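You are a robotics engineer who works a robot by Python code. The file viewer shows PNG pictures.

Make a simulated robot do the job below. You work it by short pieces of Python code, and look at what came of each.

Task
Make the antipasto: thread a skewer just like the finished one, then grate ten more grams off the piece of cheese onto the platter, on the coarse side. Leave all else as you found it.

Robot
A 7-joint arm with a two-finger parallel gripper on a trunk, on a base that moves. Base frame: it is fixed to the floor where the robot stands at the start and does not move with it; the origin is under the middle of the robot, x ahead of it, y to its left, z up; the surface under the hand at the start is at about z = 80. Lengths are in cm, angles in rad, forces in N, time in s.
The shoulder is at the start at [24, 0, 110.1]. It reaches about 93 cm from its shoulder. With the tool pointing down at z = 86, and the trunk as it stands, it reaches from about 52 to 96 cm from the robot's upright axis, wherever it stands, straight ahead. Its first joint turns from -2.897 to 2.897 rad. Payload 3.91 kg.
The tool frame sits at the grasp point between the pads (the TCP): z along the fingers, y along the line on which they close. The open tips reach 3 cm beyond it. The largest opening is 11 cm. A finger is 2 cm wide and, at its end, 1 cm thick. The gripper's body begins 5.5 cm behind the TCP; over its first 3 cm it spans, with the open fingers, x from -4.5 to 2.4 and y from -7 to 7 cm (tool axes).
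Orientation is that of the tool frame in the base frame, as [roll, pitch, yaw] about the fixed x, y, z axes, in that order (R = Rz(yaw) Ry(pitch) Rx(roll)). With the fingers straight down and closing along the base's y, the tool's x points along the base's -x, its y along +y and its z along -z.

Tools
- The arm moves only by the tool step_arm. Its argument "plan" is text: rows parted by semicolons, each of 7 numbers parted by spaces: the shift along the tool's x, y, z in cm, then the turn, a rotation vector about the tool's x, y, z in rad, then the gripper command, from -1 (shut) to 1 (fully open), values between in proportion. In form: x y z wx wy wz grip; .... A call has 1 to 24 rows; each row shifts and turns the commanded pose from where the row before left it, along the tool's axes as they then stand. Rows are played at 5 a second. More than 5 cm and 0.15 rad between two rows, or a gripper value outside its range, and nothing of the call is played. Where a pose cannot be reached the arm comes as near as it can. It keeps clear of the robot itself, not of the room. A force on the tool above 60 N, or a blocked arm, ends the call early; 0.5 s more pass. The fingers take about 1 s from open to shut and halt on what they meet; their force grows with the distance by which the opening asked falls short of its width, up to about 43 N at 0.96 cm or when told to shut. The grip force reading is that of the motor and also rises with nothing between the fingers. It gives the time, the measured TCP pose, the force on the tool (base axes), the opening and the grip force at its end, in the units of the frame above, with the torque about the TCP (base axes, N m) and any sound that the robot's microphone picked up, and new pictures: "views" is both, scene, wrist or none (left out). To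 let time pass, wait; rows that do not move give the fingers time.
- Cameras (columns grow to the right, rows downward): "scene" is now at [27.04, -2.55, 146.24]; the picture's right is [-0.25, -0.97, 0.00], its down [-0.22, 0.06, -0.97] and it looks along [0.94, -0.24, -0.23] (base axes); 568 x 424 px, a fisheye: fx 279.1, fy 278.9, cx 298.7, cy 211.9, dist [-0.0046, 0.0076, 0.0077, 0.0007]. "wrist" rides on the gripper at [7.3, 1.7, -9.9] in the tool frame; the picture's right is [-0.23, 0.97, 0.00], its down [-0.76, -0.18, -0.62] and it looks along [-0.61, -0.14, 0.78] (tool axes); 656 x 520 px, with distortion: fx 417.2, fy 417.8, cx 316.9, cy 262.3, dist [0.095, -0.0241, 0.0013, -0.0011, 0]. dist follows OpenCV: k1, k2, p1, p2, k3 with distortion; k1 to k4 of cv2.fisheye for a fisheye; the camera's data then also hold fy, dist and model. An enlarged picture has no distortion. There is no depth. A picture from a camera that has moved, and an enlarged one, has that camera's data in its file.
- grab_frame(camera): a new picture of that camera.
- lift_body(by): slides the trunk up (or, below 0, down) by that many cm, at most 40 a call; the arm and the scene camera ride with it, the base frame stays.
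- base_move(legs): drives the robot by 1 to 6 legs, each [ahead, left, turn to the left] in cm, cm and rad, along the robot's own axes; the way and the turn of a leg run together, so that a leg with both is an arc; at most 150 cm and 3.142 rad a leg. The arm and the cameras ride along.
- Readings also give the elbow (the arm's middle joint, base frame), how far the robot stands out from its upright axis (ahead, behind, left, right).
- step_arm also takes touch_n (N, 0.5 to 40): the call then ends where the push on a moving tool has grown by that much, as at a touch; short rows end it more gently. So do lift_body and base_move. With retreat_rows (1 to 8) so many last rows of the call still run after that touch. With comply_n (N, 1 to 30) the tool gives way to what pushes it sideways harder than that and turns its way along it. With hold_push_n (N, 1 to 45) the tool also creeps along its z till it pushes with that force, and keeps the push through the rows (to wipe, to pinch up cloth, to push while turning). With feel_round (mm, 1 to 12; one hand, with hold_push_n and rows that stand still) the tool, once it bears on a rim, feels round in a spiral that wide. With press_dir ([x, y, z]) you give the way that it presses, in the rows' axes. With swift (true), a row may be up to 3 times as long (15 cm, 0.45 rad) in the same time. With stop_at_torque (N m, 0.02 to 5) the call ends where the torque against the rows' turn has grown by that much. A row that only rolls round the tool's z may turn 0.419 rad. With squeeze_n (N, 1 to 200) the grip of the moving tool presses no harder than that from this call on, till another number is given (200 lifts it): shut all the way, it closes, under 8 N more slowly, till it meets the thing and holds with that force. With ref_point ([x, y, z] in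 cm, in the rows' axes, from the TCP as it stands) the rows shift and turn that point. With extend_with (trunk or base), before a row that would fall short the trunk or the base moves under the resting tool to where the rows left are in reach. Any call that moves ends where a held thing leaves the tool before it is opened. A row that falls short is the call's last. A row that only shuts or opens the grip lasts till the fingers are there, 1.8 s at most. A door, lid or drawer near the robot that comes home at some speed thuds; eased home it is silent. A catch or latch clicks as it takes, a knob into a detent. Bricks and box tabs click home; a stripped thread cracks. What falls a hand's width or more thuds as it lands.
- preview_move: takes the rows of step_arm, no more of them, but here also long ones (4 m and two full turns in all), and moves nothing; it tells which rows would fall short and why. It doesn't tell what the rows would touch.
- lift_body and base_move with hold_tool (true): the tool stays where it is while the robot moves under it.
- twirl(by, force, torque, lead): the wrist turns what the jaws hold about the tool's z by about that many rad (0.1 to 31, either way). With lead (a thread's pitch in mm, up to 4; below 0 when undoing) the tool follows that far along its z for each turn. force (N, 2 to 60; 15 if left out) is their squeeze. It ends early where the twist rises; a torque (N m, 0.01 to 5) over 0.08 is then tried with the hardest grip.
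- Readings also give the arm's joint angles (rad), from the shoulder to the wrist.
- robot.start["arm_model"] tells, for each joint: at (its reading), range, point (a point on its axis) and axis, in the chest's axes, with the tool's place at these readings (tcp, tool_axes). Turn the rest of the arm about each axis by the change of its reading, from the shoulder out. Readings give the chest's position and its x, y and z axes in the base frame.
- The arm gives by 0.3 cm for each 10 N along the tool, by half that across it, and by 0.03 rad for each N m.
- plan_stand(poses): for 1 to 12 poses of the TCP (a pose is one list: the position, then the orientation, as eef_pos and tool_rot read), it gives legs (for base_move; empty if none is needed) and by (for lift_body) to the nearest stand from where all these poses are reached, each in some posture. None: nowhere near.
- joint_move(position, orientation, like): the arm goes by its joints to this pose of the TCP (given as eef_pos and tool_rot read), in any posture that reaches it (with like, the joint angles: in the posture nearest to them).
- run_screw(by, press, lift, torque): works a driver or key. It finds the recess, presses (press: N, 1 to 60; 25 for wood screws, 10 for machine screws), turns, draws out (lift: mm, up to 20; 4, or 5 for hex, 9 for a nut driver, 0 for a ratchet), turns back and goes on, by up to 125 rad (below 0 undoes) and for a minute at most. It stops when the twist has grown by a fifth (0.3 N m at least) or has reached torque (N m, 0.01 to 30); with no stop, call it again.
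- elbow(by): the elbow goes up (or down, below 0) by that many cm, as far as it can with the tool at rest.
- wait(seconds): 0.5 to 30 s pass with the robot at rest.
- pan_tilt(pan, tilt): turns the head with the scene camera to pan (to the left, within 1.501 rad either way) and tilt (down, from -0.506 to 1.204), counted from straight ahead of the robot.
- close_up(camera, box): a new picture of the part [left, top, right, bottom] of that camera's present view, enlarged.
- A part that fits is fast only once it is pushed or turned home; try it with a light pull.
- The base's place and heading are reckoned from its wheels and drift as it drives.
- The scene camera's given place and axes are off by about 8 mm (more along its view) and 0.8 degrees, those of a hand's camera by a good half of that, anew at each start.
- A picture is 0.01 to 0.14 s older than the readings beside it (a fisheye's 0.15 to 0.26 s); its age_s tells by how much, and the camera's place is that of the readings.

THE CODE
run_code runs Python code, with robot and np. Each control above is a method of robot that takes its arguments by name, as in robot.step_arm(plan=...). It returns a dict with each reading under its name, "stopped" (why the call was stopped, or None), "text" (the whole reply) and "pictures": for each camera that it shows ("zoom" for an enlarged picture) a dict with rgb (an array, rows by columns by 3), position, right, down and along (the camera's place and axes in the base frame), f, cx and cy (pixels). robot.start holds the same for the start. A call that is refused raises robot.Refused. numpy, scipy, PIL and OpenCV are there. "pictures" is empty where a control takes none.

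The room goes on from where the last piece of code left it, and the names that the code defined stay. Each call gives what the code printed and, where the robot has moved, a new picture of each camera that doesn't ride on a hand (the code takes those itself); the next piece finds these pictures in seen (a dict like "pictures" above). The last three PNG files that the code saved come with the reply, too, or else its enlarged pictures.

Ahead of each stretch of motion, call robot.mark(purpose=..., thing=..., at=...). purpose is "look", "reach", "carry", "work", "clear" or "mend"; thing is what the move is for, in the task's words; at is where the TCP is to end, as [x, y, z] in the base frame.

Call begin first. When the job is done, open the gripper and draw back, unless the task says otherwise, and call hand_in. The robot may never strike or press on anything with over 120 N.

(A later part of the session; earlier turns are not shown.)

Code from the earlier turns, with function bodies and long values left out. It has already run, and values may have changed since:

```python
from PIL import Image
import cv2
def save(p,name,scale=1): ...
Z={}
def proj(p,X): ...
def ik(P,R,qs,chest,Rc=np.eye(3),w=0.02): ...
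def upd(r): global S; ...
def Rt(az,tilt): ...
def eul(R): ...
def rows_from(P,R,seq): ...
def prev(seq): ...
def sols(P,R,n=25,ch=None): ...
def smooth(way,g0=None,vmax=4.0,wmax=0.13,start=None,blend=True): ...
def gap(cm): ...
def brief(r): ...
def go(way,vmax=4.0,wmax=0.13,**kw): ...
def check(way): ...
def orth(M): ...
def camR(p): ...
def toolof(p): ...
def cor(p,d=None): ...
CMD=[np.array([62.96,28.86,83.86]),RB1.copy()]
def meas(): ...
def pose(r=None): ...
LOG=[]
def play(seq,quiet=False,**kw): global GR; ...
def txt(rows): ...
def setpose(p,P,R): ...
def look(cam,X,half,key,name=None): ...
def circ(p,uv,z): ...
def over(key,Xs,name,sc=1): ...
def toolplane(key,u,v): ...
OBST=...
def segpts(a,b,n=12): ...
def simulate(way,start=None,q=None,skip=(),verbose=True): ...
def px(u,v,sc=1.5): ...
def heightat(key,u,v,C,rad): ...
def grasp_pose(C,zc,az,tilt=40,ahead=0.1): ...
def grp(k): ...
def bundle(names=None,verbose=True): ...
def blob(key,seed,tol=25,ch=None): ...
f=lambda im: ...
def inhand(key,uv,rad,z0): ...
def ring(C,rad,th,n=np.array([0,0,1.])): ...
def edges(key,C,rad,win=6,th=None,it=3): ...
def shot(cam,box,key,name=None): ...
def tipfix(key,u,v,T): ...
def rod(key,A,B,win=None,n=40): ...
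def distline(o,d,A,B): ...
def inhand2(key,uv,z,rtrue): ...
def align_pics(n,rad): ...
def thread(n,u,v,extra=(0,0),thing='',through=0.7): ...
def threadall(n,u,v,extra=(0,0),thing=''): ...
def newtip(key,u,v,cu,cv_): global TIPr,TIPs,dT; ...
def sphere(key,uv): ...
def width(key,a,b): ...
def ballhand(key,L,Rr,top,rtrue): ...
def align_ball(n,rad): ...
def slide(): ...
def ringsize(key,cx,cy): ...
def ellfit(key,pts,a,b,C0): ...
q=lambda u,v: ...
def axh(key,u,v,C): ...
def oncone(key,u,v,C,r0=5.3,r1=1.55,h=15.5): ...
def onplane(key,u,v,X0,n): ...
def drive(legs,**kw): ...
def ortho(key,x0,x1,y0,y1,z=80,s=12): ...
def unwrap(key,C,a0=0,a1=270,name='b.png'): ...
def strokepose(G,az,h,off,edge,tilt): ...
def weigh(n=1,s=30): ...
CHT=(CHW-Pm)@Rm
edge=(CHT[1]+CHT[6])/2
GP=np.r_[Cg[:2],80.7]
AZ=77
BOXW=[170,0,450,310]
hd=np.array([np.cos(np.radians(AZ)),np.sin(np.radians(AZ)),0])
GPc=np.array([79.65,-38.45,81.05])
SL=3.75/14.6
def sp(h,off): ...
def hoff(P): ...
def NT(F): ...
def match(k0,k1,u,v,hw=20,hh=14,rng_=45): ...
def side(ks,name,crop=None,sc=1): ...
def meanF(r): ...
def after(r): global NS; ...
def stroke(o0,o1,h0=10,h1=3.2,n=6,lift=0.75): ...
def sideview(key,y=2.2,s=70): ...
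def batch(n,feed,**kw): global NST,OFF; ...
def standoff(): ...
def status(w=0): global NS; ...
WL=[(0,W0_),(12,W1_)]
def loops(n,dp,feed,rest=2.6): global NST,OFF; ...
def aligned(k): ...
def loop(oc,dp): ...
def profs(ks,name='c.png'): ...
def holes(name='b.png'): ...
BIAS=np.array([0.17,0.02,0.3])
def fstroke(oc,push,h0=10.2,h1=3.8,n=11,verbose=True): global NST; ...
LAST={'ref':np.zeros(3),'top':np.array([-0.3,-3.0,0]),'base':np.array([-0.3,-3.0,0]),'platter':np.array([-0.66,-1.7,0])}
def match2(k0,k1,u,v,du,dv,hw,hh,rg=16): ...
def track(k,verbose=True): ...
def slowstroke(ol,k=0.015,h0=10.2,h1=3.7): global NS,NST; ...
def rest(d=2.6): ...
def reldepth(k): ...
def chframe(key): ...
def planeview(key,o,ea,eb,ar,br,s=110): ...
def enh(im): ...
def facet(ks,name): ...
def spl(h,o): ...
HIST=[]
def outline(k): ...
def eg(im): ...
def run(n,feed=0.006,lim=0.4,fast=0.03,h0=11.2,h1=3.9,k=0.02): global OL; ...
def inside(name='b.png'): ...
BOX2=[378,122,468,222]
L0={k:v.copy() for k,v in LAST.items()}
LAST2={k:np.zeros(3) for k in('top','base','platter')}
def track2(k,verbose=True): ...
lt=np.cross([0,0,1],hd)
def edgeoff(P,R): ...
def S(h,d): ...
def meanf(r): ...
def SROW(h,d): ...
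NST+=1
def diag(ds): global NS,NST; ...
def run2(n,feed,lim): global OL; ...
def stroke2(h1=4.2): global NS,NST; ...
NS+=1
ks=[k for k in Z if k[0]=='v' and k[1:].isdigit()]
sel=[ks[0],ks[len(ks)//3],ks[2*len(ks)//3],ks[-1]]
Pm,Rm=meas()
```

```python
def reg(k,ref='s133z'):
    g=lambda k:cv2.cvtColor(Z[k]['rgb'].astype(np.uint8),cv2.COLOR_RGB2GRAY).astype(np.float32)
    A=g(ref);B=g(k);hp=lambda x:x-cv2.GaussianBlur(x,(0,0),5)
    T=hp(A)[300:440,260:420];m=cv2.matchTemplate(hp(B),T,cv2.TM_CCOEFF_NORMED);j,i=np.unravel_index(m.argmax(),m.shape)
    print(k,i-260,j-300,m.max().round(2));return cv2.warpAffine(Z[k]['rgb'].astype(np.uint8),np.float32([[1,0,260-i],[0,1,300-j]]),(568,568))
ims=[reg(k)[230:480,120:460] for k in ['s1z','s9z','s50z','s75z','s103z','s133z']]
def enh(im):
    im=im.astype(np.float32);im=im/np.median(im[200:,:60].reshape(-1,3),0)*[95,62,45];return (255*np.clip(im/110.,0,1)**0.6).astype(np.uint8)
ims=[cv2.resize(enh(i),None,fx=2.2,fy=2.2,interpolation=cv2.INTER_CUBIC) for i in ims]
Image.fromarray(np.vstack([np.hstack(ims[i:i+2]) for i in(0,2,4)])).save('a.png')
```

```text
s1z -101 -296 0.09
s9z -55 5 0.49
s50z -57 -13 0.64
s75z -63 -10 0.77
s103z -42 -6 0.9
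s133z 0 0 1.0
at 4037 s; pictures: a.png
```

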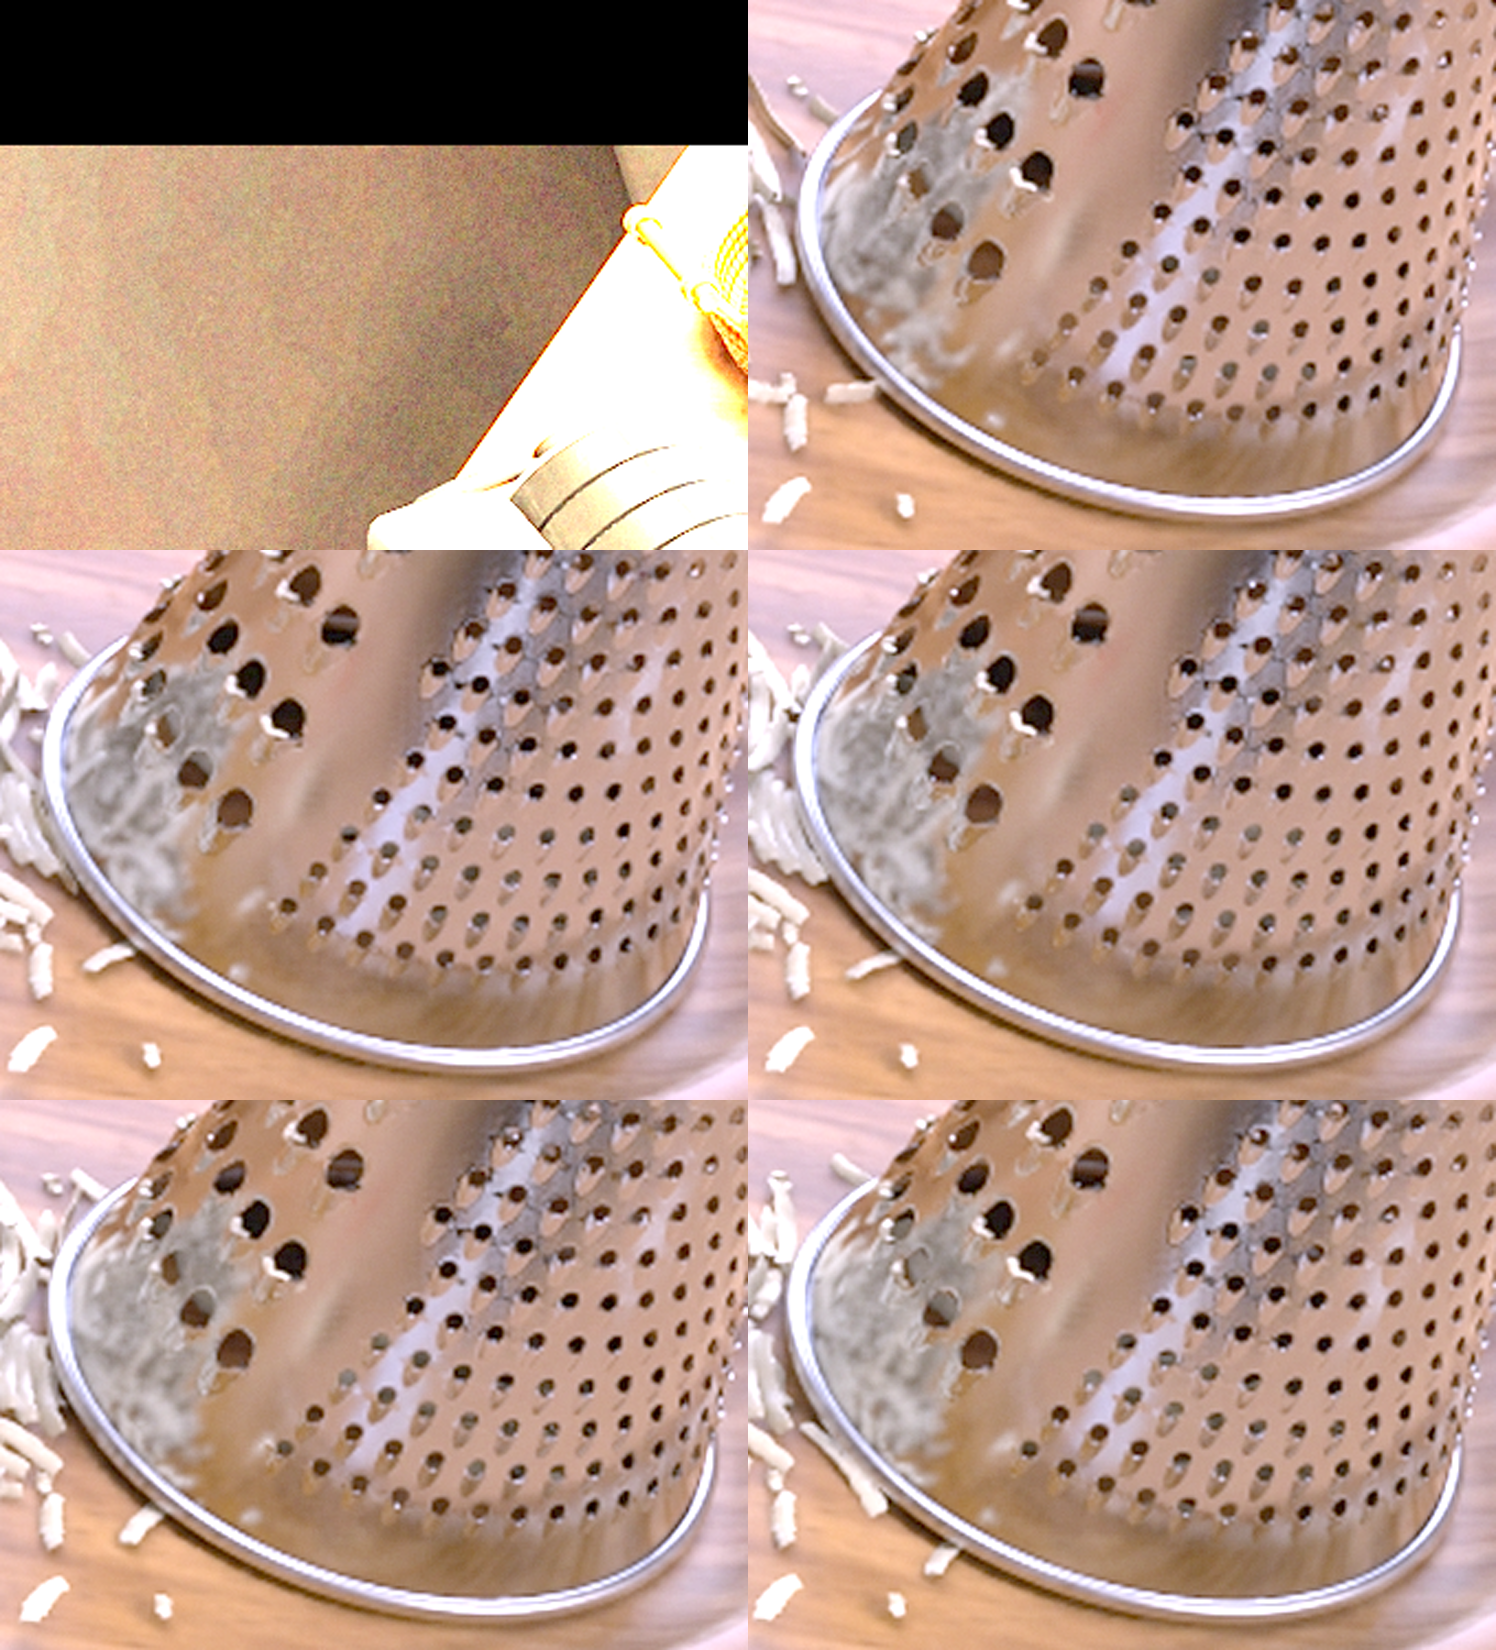

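```python
gk=sorted([int(k[1:]) for k in Z if k[0]=='g' and k[1:].isdigit()]);print(gk)
def cone_un(k,G,az=np.arange(95,190,0.25),hs=np.arange(7,0,-0.025)):
    A,H=np.meshgrid(np.radians(az),hs);rr=5.35-SL*H;X=np.stack([G[0]+rr*np.cos(A),G[1]+rr*np.sin(A),G[2]+H],-1).reshape(-1,3)
    uv=proj(cor(k),X).reshape(*A.shape,2).astype(np.float32);return cv2.remap(Z[k]['rgb'].astype(np.float32),uv[...,0],uv[...,1],cv2.INTER_CUBIC)
Lsave={k:v.copy() for k,v in LAST.items()}
for k in LAST:LAST[k]=np.zeros(3)
GB={}
for i in gk:
    if i>103:break
    try:
        t=track('g%d'%i,False);GB[i]=LAST['base'].copy()
        if i<28:print(i,Z['g%d'%i].get('time'),t['base'][:2].round(2),t['platter'][:2].round(2),hoff(Z['g%d'%i]['tcp'][0]))
    except Exception as e: print(i,'err')
print(LAST,Lsave)
LAST.update(Lsave)
```

```text
[0, 1, 2, 3, 4, 5, 6, 7, 8, 9, 10, 11, 12, 13, 14, 15, 16, 17, 18, 19, 20, 21, 22, 23, 24, 25, 26, 27, 28, 29, 30, 31, 32, 33, 34, 35, 36, 37, 38, 39, 40, 41, 42, 43, 44, 45, 46, 47, 48, 49, 50, 51, 52, 53, 54, 55, 56, 57, 58, 59, 60, 61, 62, 63, 64, 65, 66, 67, 68, 69, 70, 71, 72, 73, 74, 75, 76, 77, 78, 79, 80, 81, 82, 83, 84, 85, 86, 87, 88, 89, 90, 91, 92, 93, 94, 95, 96, 97, 98, 99, 100, 101, 102, 103, 104, 105, 106, 107, 108, 109, 110, 111, 112, 113, 114, 115, 116, 117, 118, 119, 120, 121, 122, 123, 124, 125, 126, 127, 128, 129, 130, 131, 132, 133]
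0 None [ 0. -0.] [-0.  0.] (np.float64(10.59), np.float64(1.4), np.float64(-0.02))
1 None [-0.25 -0.69] [-0.01 -0.01] (np.float64(5.02), np.float64(-1.46), np.float64(0.15))
2 None [-0.03 -1.22] [ 0.01 -0.04] (np.float64(4.46), np.float64(-1.89), np.float64(0.17))
3 None [-0.27 -1.  ] [-0.22  0.14] (np.float64(8.93), np.float64(-1.92), np.float64(0.14))
4 None [-0.1  -1.48] [-0.05 -0.13] (np.float64(5.83), np.float64(-2.07), np.float64(0.07))
5 None [-0.13 -1.44] [-0.09 -0.26] (np.float64(4.24), np.float64(-2.19), np.float64(0.23))
6 None [-0.09 -1.43] [-0.12 -0.24] (np.float64(4.05), np.float64(-2.16), np.float64(-0.05))
7 None [-0.07 -1.75] [-0.26 -0.56] (np.float64(4.19), np.float64(-2.4), np.float64(0.19))
8 None [-0.13 -1.69] [-0.26 -0.56] (np.float64(11.66), np.float64(-0.84), np.float64(0.26))
9 None [-0.13 -1.89] [-0.29 -0.74] (np.float64(11.2), np.float64(-0.02), np.float64(0.11))
10 None [-0.36 -2.4 ] [-0.46 -1.29] (np.float64(10.97), np.float64(-0.24), np.float64(0.09))
11 None [-0.45 -2.94] [-0.66 -1.7 ] (np.float64(4.7), np.float64(-3.86), np.float64(-0.03))
12 None [-0.48 -2.97] [-0.7  -1.72] (np.float64(4.61), np.float64(-3.85), np.float64(-0.02))
13 None [-0.53 -3.05] [-0.71 -1.72] (np.float64(4.65), np.float64(-3.9), np.float64(0.14))
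14 None [-0.53 -3.08] [-0.69 -1.74] (np.float64(4.63), np.float64(-3.95), np.float64(0.19))
15 None [-0.54 -3.07] [-0.69 -1.76] (np.float64(4.56), np.float64(-3.93), np.float64(0.23))
16 None [-0.53 -3.08] [-0.69 -1.74] (np.float64(4.44), np.float64(-3.92), np.float64(0.03))
17 None [-0.54 -3.09] [-0.71 -1.76] (np.float64(4.62), np.float64(-3.99), np.float64(0.18))
18 None [-0.53 -3.13] [-0.7 -1.8] (np.float64(4.63), np.float64(-4.02), np.float64(0.08))
19 None [-0.54 -3.12] [-0.7  -1.86] (np.float64(4.55), np.float64(-4.04), np.float64(0.08))
20 None [-0.49 -3.04] [-0.71 -1.83] (np.float64(4.55), np.float64(-4.06), np.float64(0.08))
21 None [-0.56 -3.11] [-0.74 -1.83] (np.float64(4.64), np.float64(-4.04), np.float64(0.06))
22 None [-0.58 -3.26] [-0.75 -1.86] (np.float64(4.58), np.float64(-4.18), np.float64(0.13))
23 None [-0.58 -3.18] [-0.72 -1.88] (np.float64(4.53), np.float64(-4.11), np.float64(-0.11))
24 None [-0.54 -3.23] [-0.76 -1.85] (np.float64(4.48), np.float64(-4.19), np.float64(0.11))
25 None [-0.63 -3.27] [-0.72 -1.93] (np.float64(10.88), np.float64(-1.63), np.float64(0.07))
26 None [-0.63 -3.25] [-0.72 -1.93] (np.float64(9.74), np.float64(-0.93), np.float64(0.08))
27 None [-0.63 -3.23] [-0.72 -1.92] (np.float64(3.43), np.float64(-3.13), np.float64(0.17))
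{'ref': array([-0.005,  0.008,  0.   ]), 'top': array([-0.869, -4.48 , -0.   ]), 'base': array([-0.917, -4.462,  0.   ]), 'platter': array([-1.188, -3.118,  0.   ])} {'ref': array([0., 0., 0.]), 'top': array([-0.869, -4.48 , -0.   ]), 'base': array([-0.917, -4.462,  0.   ]), 'platter': array([-1.188, -3.118,  0.   ])}
at 4037 s; pictures: none, as the robot has not moved
```

```python
L2={k:v.copy() for k,v in LAST2.items()}
for k in LAST2:LAST2[k]=np.zeros(3)
for i in gk:
    if i>103: GB[i]=track2('g%d'%i,False)['base']
LAST2.update(L2)
U={i:cone_un('g%d'%i,GP+GB[i]) for i in gk}
hp=lambda x:(lambda g:g-cv2.GaussianBlur(g,(0,0),8))(x.sum(2))
def al(i,ref):
    m=cv2.matchTemplate(hp(U[i])[40:250,40:350],hp(ref)[52:238,54:336],cv2.TM_CCOEFF_NORMED);j,k=np.unravel_index(m.argmax(),m.shape)
    return cv2.warpAffine(U[i],np.float32([[1,0,14-k],[0,1,12-j]]),U[i].shape[1::-1],borderMode=cv2.BORDER_REPLICATE)
groups=[[0],[2],[6],[7,8],[9],[10],[11,12],[17,18],[25,26,27,28],[36,37,38],[49,50,51],[62,63,64],[75,76,77],[88,89,90],[103,104,105],[114,115,116],[122,123,124],[131,132,133]]
out=[]
for g in groups:
    im=np.mean([al(i,U[g[0]]) for i in g],0);im=im/np.median(im[:120].reshape(-1,3),0)*[70,43,30]
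    im=(255*np.clip(im/80.,0,1)**0.7).astype(np.uint8).copy();cv2.putText(im,str(g[0]),(5,25),0,0.9,(255,255,0),2);out.append(im)
out+= [out[0]*0]*2
Image.fromarray(np.vstack([np.hstack(out[i:i+4]) for i in range(0,20,4)])).save('a.png')
```

```text
at 4037 s; pictures: a.png
```

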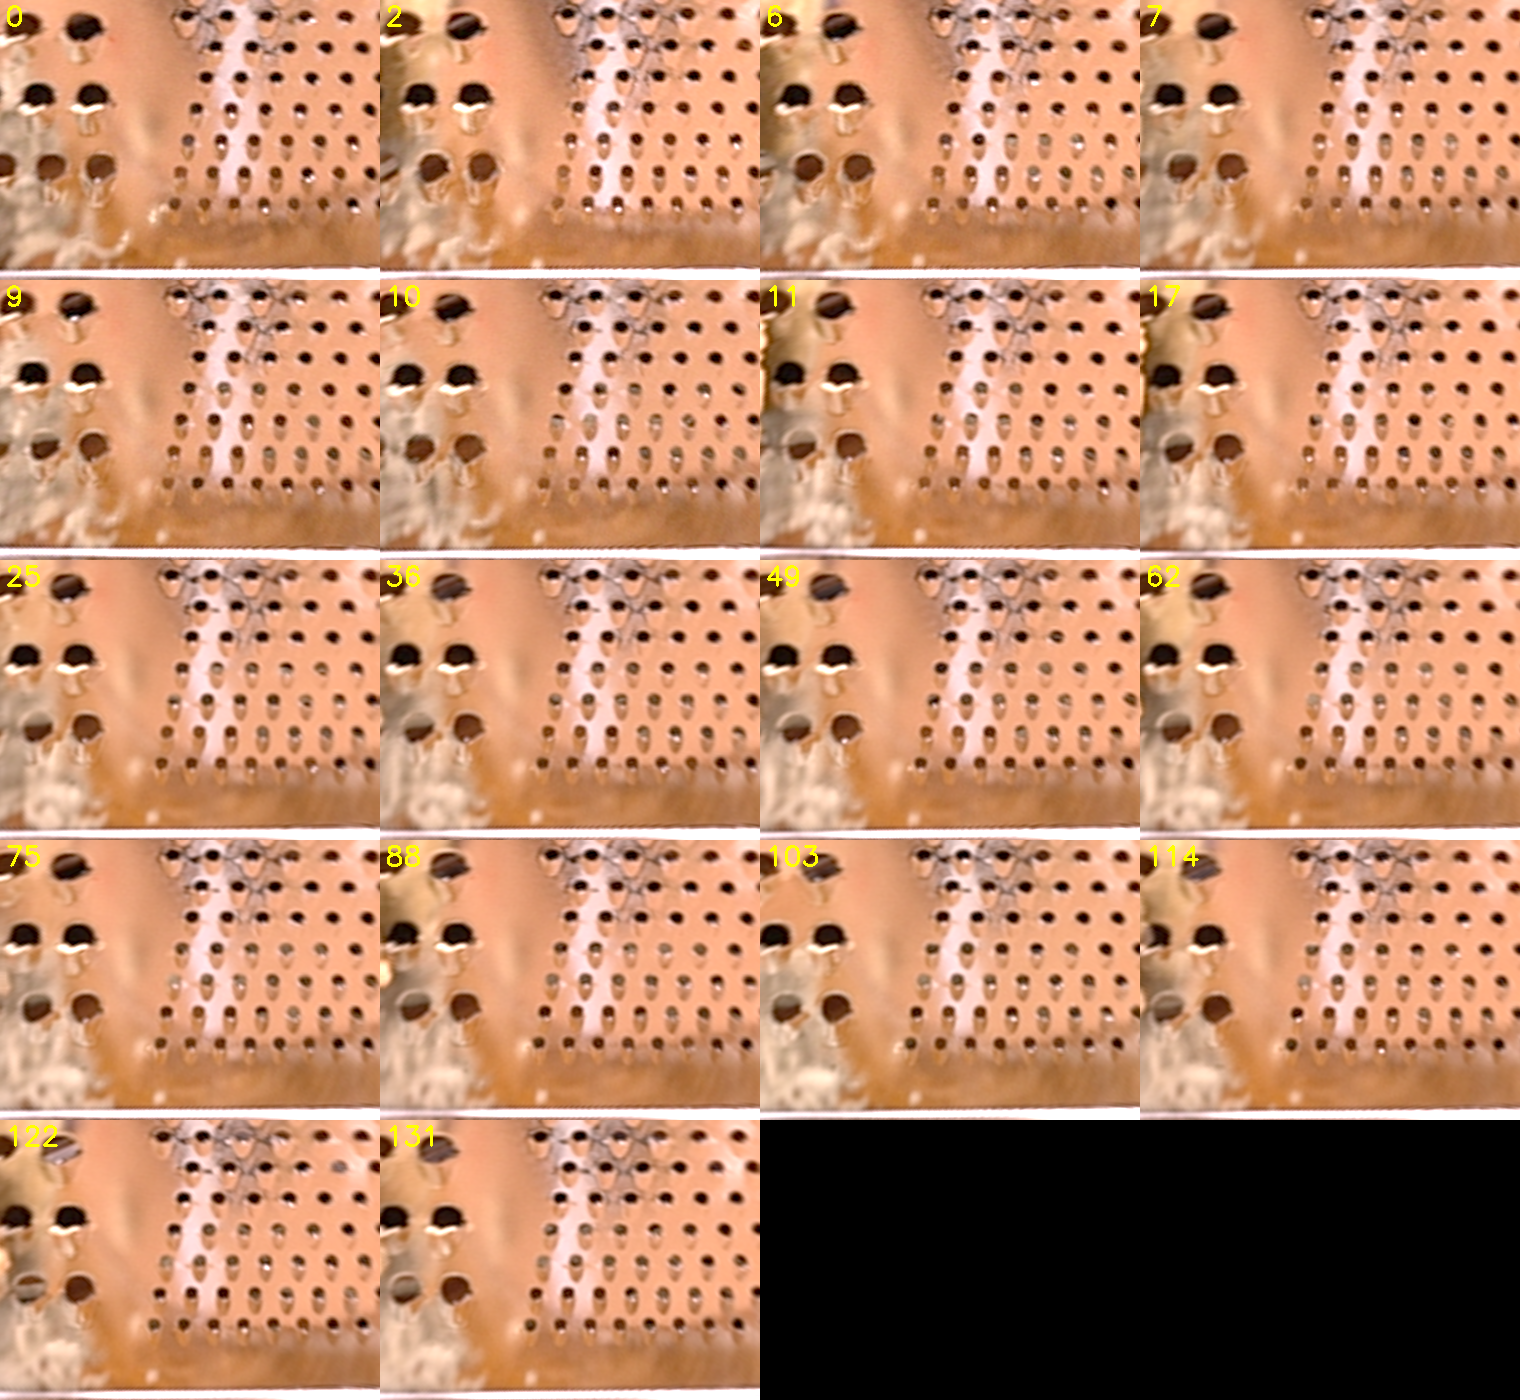

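```python
for i in list(range(0,28))+[50,103,133]:
    P,R=Z['g%d'%i]['tcp'];z=R[:,2]
    print(i,'tilt',round(np.degrees(np.arccos(-z[2])),1),'az',round(np.degrees(np.arctan2(-z[1],-z[0])),1),edgeoff(P,R),round(-GB[i]@hd,2))
print(CHT)
idx=[j for j,l in enumerate(LOG) if abs(l[0][0][0]-81)<3 and l[0][0][1]<-24 and l[0][0][2]<100]
for j in idx[:50]:
    l=LOG[j];print(j,edgeoff(*l[1]),np.array(NT(l[2])))
```

```text
0 tilt 35.9 az 77.4 [ 9.62  2.26 -0.21] 0.0
1 tilt 35.9 az 77.4 [ 4.05 -0.6  -0.04] 0.73
2 tilt 35.8 az 77.2 [ 3.47 -1.02 -0.01] 1.2
3 tilt 35.9 az 77.2 [ 7.96 -1.05 -0.04] 1.03
4 tilt 35.8 az 77.5 [ 4.85 -1.2  -0.13] 1.47
5 tilt 35.9 az 77.3 [ 3.26 -1.33  0.05] 1.43
6 tilt 35.8 az 77.3 [ 3.07 -1.29 -0.23] 1.41
7 tilt 35.8 az 77.2 [ 3.21 -1.53  0.01] 1.72
8 tilt 35.9 az 77.3 [10.68  0.03  0.07] 1.68
9 tilt 35.9 az 77.3 [10.22  0.85 -0.08] 1.87
10 tilt 35.9 az 77.3 [10.    0.62 -0.09] 2.42
11 tilt 35.7 az 77.3 [ 3.71 -2.98 -0.21] 2.97
12 tilt 35.7 az 77.2 [ 3.62 -2.98 -0.19] 3.0
13 tilt 35.7 az 77.1 [ 3.66 -3.02 -0.03] 3.09
14 tilt 35.7 az 77.1 [ 3.63 -3.07  0.01] 3.12
15 tilt 35.7 az 77.1 [ 3.57 -3.06  0.06] 3.11
16 tilt 35.7 az 77.1 [ 3.45 -3.04 -0.14] 3.12
17 tilt 35.7 az 77.1 [ 3.63 -3.12  0.01] 3.13
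18 tilt 35.7 az 77.1 [ 3.64 -3.14 -0.09] 3.17
19 tilt 35.7 az 77.1 [ 3.56 -3.16 -0.09] 3.16
20 tilt 35.7 az 77.1 [ 3.55 -3.18 -0.09] 3.08
21 tilt 35.7 az 77.2 [ 3.65 -3.16 -0.12] 3.15
22 tilt 35.7 az 77.1 [ 3.59 -3.3  -0.04] 3.31
23 tilt 35.7 az 77.1 [ 3.54 -3.24 -0.28] 3.23
24 tilt 35.7 az 77.3 [ 3.49 -3.32 -0.07] 3.27
25 tilt 35.7 az 77.2 [ 9.89 -0.76 -0.11] 3.33
26 tilt 50.2 az 77.1 [10.06 -0.8  -0.09] 3.3
27 tilt 50.2 az 77.2 [ 3.75 -3.   -0.  ] 3.29
50 tilt 50.3 az 77.2 [10.18 -1.21 -0.06] 3.49
103 tilt 50.2 az 77.2 [10.64 -2.08 -0.22] 4.55
133 tilt 50.3 az 77.2 [10.08 -3.34 -0.09] 5.95
[[-3.155 -2.169  1.884]
 [ 0.864 -2.169  6.673]
 [ 3.162 -2.169  4.745]
 [ 4.155 -2.169  2.475]
 [ 0.844 -2.169 -1.472]
 [-3.142  2.132  1.9  ]
 [ 0.877  2.132  6.689]
 [ 3.175  2.132  4.761]
 [ 4.168  2.132  2.491]
 [ 0.857  2.132 -1.456]]
52 [ 9.62  2.25 -0.2 ] [-0.47 -1.02]
53 [ 4.06 -0.59 -0.04] [0.44 0.2 ]
54 [ 3.46 -1.   -0.02] [ 1.35 -0.04]
55 [ 7.94 -0.81 -0.03] [-0.27  0.28]
56 [ 7.96 -1.05 -0.04] [ 0.66 -0.07]
57 [ 4.87 -1.19 -0.09] [ 2.45 -0.32]
58 [ 3.23 -1.33  0.07] [ 1.4  -0.26]
59 [ 3.07 -1.28 -0.21] [1.35 0.38]
60 [ 3.21 -1.34 -0.11] [ 0.8  -0.31]
61 [ 3.11 -1.58 -0.08] [-0.41  0.  ]
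62 [ 3.18 -1.54  0.01] [0.5  0.28]
63 [10.7   0.04  0.07] [-0.13 -0.38]
64 [10.35 -0.42 -0.14] [ 0.74 -0.29]
65 [10.2   0.85 -0.07] [-0.27 -0.14]
66 [10.49 -1.19 -0.2 ] [-0.04 -0.2 ]
67 [10.25 -1.26 -0.11] [ 0.04 -0.53]
68 [10.31 -1.48 -0.1 ] [-0.1  -0.08]
69 [10.08  0.66 -0.05] [-0.2   0.67]
70 [10.1  -2.39 -0.14] [-0.02  0.31]
71 [ 3.72 -2.97 -0.22] [2.85 1.02]
72 [ 3.68 -3.02 -0.2 ] [ 2.03 -0.  ]
73 [ 3.65 -3.02 -0.03] [1.25 0.5 ]
74 [ 3.62 -3.07  0.01] [ 1.72 -0.24]
75 [ 3.56 -3.06  0.06] [1.3  0.49]
76 [ 3.45 -3.04 -0.13] [1.57 0.73]
77 [ 3.63 -3.12  0.01] [0.75 0.22]
78 [ 3.61 -3.15 -0.05] [2.4  1.96]
79 [ 3.55 -3.16 -0.09] [2.14 0.38]
80 [ 3.56 -3.18 -0.09] [ 1.94 -0.08]
81 [ 3.65 -3.16 -0.11] [0.32 0.33]
82 [ 3.58 -3.31 -0.03] [ 1.35 -0.97]
83 [ 3.54 -3.24 -0.28] [ 0.71 -0.18]
84 [ 3.49 -3.32 -0.08] [3.02 1.08]
85 [ 9.9  -0.75 -0.1 ] [-0.6   0.26]
87 [10.07 -0.79 -0.1 ] [-0.69  0.69]
88 [ 3.75 -3.   -0.01] [0.76 0.42]
89 [ 3.67 -3.14 -0.09] [-0.34  0.29]
90 [ 3.71 -3.12 -0.13] [-0.77  0.71]
91 [ 3.7  -3.14 -0.02] [-0.17  0.25]
92 [ 3.73 -3.23 -0.19] [-0.17  0.04]
93 [ 3.76 -3.23 -0.19] [0.07 0.5 ]
94 [ 3.75 -3.38 -0.04] [ 0.97 -0.25]
95 [ 3.74 -3.35  0.01] [2.12 0.49]
96 [ 3.76 -3.37 -0.04] [0.96 0.89]
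97 [ 3.79 -3.44 -0.1 ] [ 1.07 -0.07]
98 [10.12 -0.8  -0.09] [1.02 0.15]
99 [ 3.81 -3.53 -0.1 ] [1.17 1.04]
100 [ 3.86 -3.53 -0.08] [ 0.88 -0.54]
101 [ 3.91 -3.41  0.02] [1.4 1.7]
102 [ 3.96 -3.48 -0.1 ] [ 0.44 -0.11]
at 4037 s; pictures: none, as the robot has not moved
```

```python
print(hoff(pose()[0]),edgeoff(*meas()))
CMD[0]=meas()[0]+BIAS;OL=-5.88;LAT=-0.2
TL=35.6;Rs=Rt(AZ,-TL)
def TROW(h,d,tl): return (strokepose(GPc,AZ,h,OL+d,edge,tl)[0]+LAT*lt,Rt(AZ,-tl),-1)
H3=[10.6,8.5,6.8,5.0,3.0];D3=[-0.30,-0.24,-0.22,-0.24,-0.28]
def stroke3(first=False,h1=3.1):
    global NS,NST
    f=lambda h:float(np.interp(-h,[-x for x in H3],D3))
    if first: up=[TROW(10.3,2.1,46),TROW(10.6,1.5,40.5),TROW(10.9,0.9,36.5),SROW(11.1,0.55)]
    else:
        h,o,l=hoff(pose()[0]);up=[SROW(*x) for x in ([(h+0.2,0.4),(h+1.5,0.9),(7.5,1.0),(10.0,0.8),(11.0,0.5)] if h<6 else [(10.6,1.5),(11.0,0.7)])]
    sg=[(11.2,0.2),(11.2,-0.05),(11.0,-0.2),(10.6,f(10.6))]+[(h,f(h)) for h in np.linspace(9.8,h1+0.5,7)]+[(h1,f(h1))]
    r=play(up+[SROW(*x) for x in sg],quiet=True);NS+=1;NST+=1;shot('scene',BOX2,'g%d'%NS);t=track2('g%d'%NS,False);GB[NS]=t['base']
    print(NST,round(OL+D3[-1],2),edgeoff(*Z['g%d'%NS]['tcp']),'NT',np.array(NT(r['contact_force'])),{n:round(float(-x@hd),2) for n,x in t.items()},r['stopped'],[l for l in r['text'].split('\n') if 'sound' in l or 'heard' in l]);return r,t
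def run3(n,feed,lim,first=False):
    global OL
    p0=-(LAST2['platter']+L0['platter'])@hd;pp=p0
    for i in range(n):
        r,t=stroke3(first and i==0);p=-t['platter']@hd;HIST.append((NST,OL,NT(r['contact_force'])[0],p,-t['top']@hd))
        OL-=max(feed,0.5*(p-pp));pp=p
        if p>p0+lim or r['stopped'] or np.linalg.norm(t['top']-t['base'])>1.0:break
robot.mark(purpose='work',thing='piece of cheese on the coarse side of the grater',at=list(map(float,sp(3.1,OL))))
run3(10,0.11,1.6,True)
```

```text
(np.float64(10.2), np.float64(-3.11), np.float64(-0.2)) [10.08 -3.32 -0.1 ]
130 -6.16 [ 3.03 -6.27 -0.15] NT [ 2.84 -0.11] {'top': 5.91, 'base': 6.11, 'platter': 4.55} None []
131 -6.27 [ 3.05 -6.41 -0.27] NT [3.63 0.93] {'top': 6.03, 'base': 6.27, 'platter': 4.61} None []
132 -6.38 [ 3.05 -6.43 -0.2 ] NT [ 1.44 -0.37] {'top': 6.03, 'base': 6.27, 'platter': 4.63} None []
133 -6.49 [ 2.9  -6.61 -0.19] NT [0.36 0.42] {'top': 6.14, 'base': 6.41, 'platter': 4.8} None []
134 -6.6 [ 2.92 -6.64 -0.31] NT [ 2.17 -0.25] {'top': 6.24, 'base': 6.39, 'platter': 4.91} None []
135 -6.71 [ 2.9  -6.8  -0.27] NT [0.96 0.27] {'top': 6.32, 'base': 6.55, 'platter': 4.91} None []
136 -6.82 [ 2.85 -6.86 -0.18] NT [0.61 0.26] {'top': 6.46, 'base': 6.65, 'platter': 5.12} None []
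137 -6.93 [ 2.92 -6.99 -0.12] NT [-0.2   0.26] {'top': 6.52, 'base': 6.73, 'platter': 5.18} None []
138 -7.04 [ 3.03 -6.96 -0.25] NT [ 1.22 -1.35] {'top': 6.57, 'base': 6.69, 'platter': 5.24} None []
139 -7.15 [ 2.92 -7.08 -0.13] NT [2.45 0.3 ] {'top': 6.71, 'base': 6.85, 'platter': 5.3} None []
at 4089 s; pictures: scene, 1514_zoom.png, 1518_zoom.png, 1522_zoom.png
```

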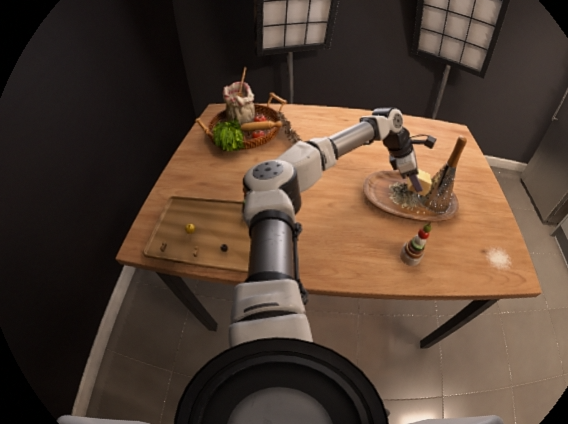

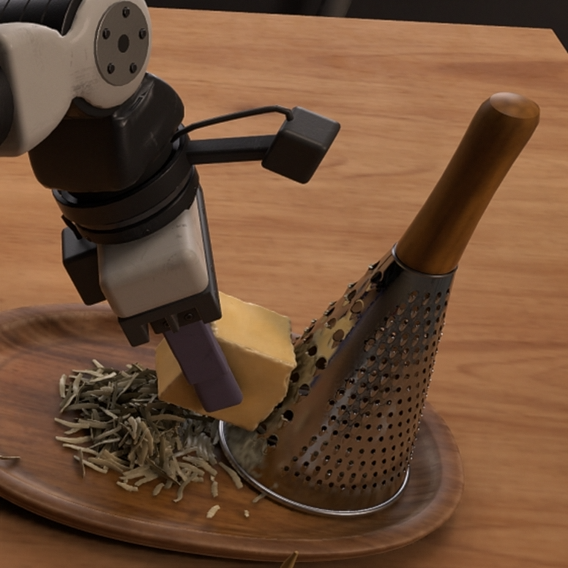

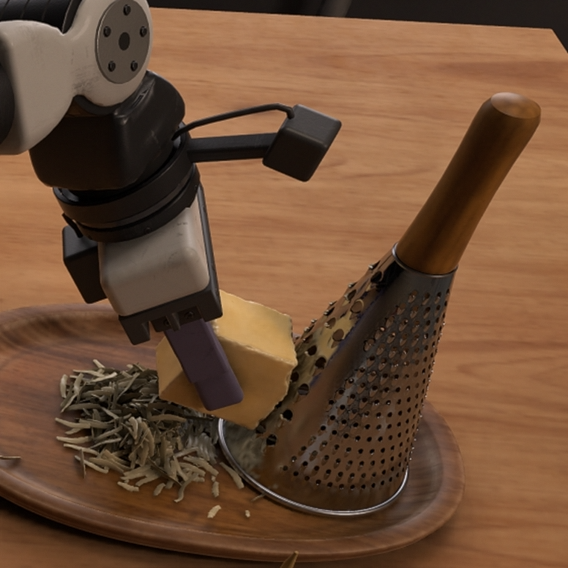

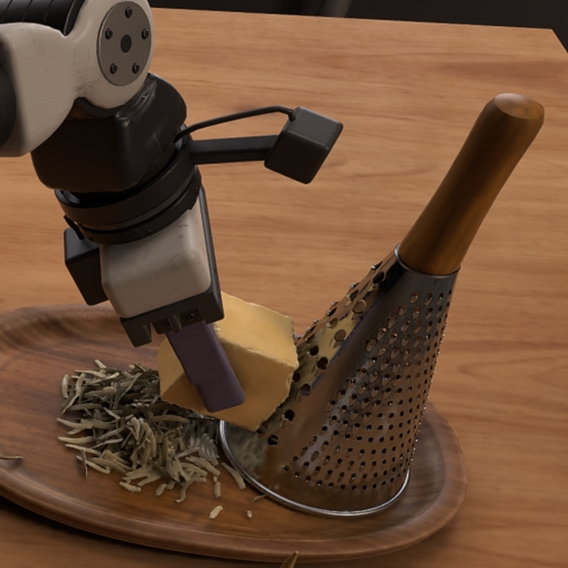

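```python
run3(16,0.12,2.0)
rest();NS+=1;shot('scene',BOX2,'g%d'%NS);GB[NS]=track2('g%d'%NS)['base'];shot('wrist',BOXW,'v%d'%NS);save(Z['v%d'%NS],'c.png',1.2);save(Z['g%d'%NS],'a.png',1.5)
def inside(name='b.png'):
    p=look('scene',GP+GB[NS]+[0,1.5,5],48,'s%dz'%NS);p=Z['s%dz'%NS];Image.fromarray((255*np.clip(p['rgb']/160.,0,1)**0.5).astype(np.uint8)).resize((1100,1100),Image.LANCZOS).save(name)
inside()
```

```text
140 -7.26 [ 2.81 -7.38 -0.21] NT [2.29 0.65] {'top': 6.76, 'base': 7.03, 'platter': 5.38} None []
141 -7.38 [ 2.65 -7.49 -0.32] NT [0.84 0.51] {'top': 6.86, 'base': 7.05, 'platter': 5.42} None []
142 -7.5 [ 2.68 -7.55 -0.18] NT [0.88 0.39] {'top': 6.92, 'base': 7.19, 'platter': 5.46} None []
143 -7.62 [ 2.71 -7.53 -0.21] NT [1.85 0.45] {'top': 6.95, 'base': 7.17, 'platter': 5.45} None []
144 -7.74 [ 2.79 -7.62 -0.11] NT [0.93 0.59] {'top': 7.01, 'base': 7.26, 'platter': 5.55} None []
145 -7.86 [ 2.56 -7.91 -0.2 ] NT [2.15 0.58] {'top': 7.28, 'base': 7.55, 'platter': 5.73} None []
146 -7.98 [ 2.7  -7.83 -0.24] NT [1.2 0.1] {'top': 7.31, 'base': 7.53, 'platter': 5.77} None []
147 -8.1 [ 2.58 -8.08 -0.17] NT [1.85 0.66] {'top': 7.5, 'base': 7.69, 'platter': 5.95} None []
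148 -8.22 [ 2.6  -8.09 -0.14] NT [0.85 1.33] {'top': 7.36, 'base': 7.57, 'platter': 5.98} None []
149 -8.34 [ 2.59 -8.22 -0.13] NT [1.02 0.46] {'top': 7.51, 'base': 7.82, 'platter': 6.0} None []
150 -8.46 [ 2.5  -8.36 -0.19] NT [0.57 0.58] {'top': 7.74, 'base': 7.93, 'platter': 6.21} None []
151 -8.58 [ 2.48 -8.37 -0.2 ] NT [0.78 0.01] {'top': 7.6, 'base': 7.76, 'platter': 6.24} None []
152 -8.7 [ 2.52 -8.44 -0.15] NT [1.92 0.23] {'top': 7.72, 'base': 7.99, 'platter': 6.32} None []
153 -8.82 [ 2.44 -8.61 -0.16] NT [2.02 0.82] {'top': 7.83, 'base': 8.07, 'platter': 6.45} None []
154 -8.94 [ 2.39 -8.67 -0.14] NT [ 1.32 -0.13] {'top': 7.98, 'base': 8.18, 'platter': 6.48} None []
155 -9.06 [ 2.37 -8.74 -0.13] NT [ 1.03 -0.16] {'top': 8.01, 'base': 8.26, 'platter': 6.57} None []
top (np.float64(468.0), np.float64(101.0)) [-1.46 -7.77] along 7.9 0.97 | base (np.float64(260.0), np.float64(499.0)) [-1.65 -7.98] along 8.15 0.92 | platter (np.float64(408.0), np.float64(527.0)) [-1.93 -6.28] along 6.56 0.94 |
at 4178 s; pictures: scene, c.png, a.png, b.png
```

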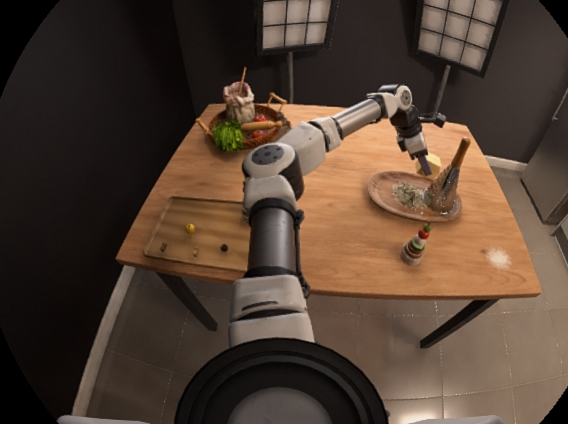

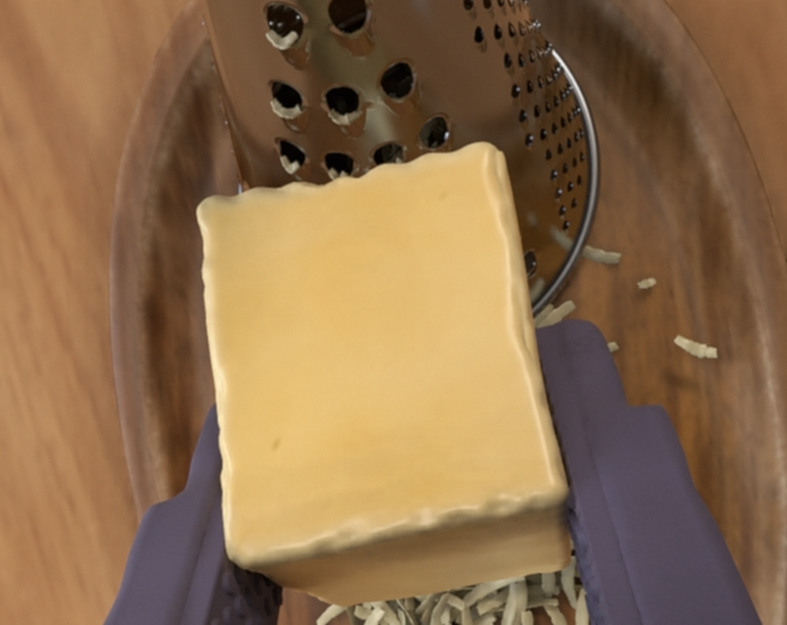

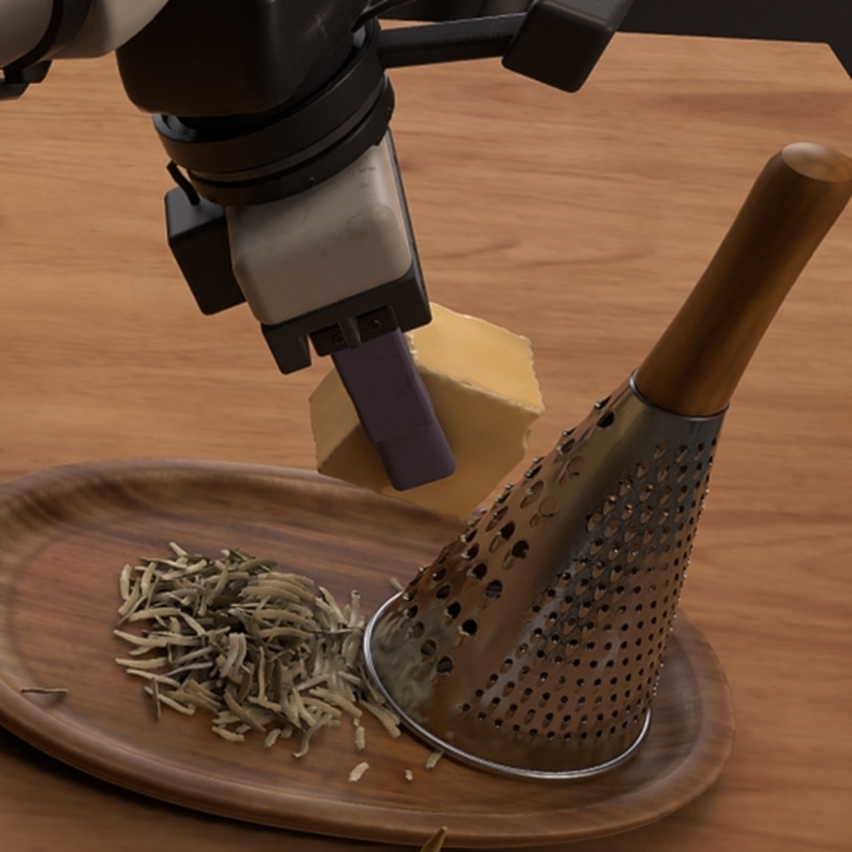

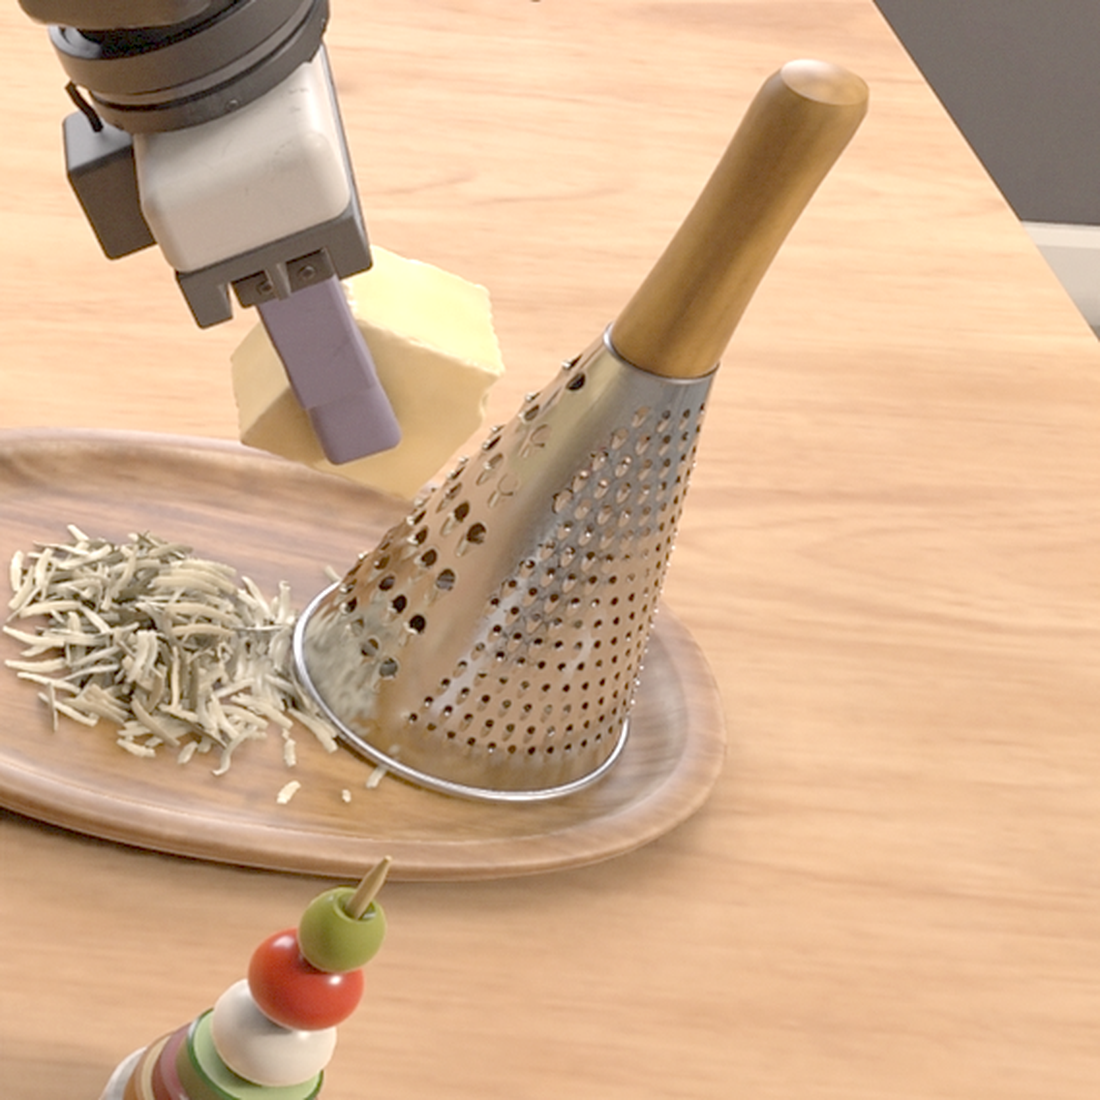

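```python
WL.append((NST,weigh(20,30)))
```

```text
['mean force: [0.02, 0.05, -1.38]']
[[ 0.02  0.04 -0.05  0.03 -0.02  0.05  0.    0.03  0.01 -0.05  0.   -0.03  0.   -0.04  0.05 -0.03 -0.01  0.03 -0.01 -0.01]
 [ 0.05 -0.02  0.03 -0.02  0.    0.01  0.05 -0.02 -0.04  0.02  0.03 -0.03 -0.03  0.02 -0.02  0.01  0.04 -0.01 -0.01  0.03]
 [-1.38 -1.43 -1.39 -1.42 -1.37 -1.35 -1.37 -1.41 -1.37 -1.33 -1.36 -1.45 -1.38 -1.39 -1.42 -1.39 -1.39 -1.34 -1.37 -1.37]] [ 0.     0.004 -1.384]
at 4778 s; pictures: scene
```

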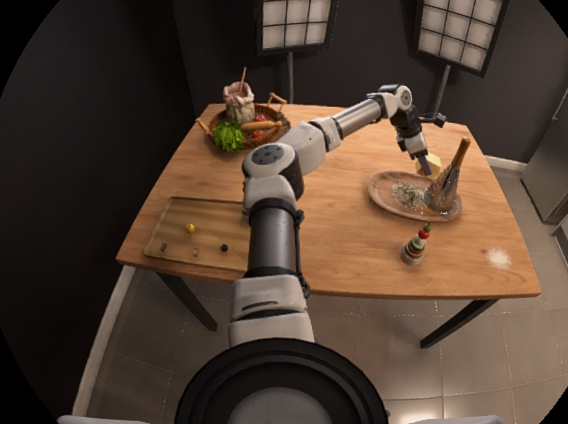

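```python
Pm,Rm=meas();look('scene',Pm+Rm@edge,24,'c%d'%NS)
profs(['c0','c9','c25','c103','c133','c%d'%NS]);Image.fromarray(np.hstack([sideview(k) for k in('c0','c25','c%d'%NS)])).save('a.png')
look('scene',GP+GB[NS]+[0,1.5,5],22,'s%dz'%NS);p=Z['s%dz'%NS];Image.fromarray((255*np.clip(p['rgb']/160.,0,1)**0.5).astype(np.uint8)).resize((1100,1100),Image.LANCZOS).save('b.png')
print(OBST)
```

```text
{'fin': ((74, 9.4), 1.5, 96.2), 'finb': ((74, 9.4), 3, 88), 'yel': ((69, 26.5), 1.5, 83.3), 'cheese': ((64.6, -16.9), 3.3, 85.4), 'sk': ((59.1, -30.9), 1.5, 95.8), 'hold': ((59.4, -31.7), 3, 83), 'gr': ((79.3, -41.9), 1.5, 104.5), 'grb': ((79.3, -41.9), 3.6, 88), 'basket': ((112, 17), 14, 100), 'grc': ((79.3, -41.9), 2.3, 93)}
at 4778 s; pictures: c.png, a.png, b.png
```

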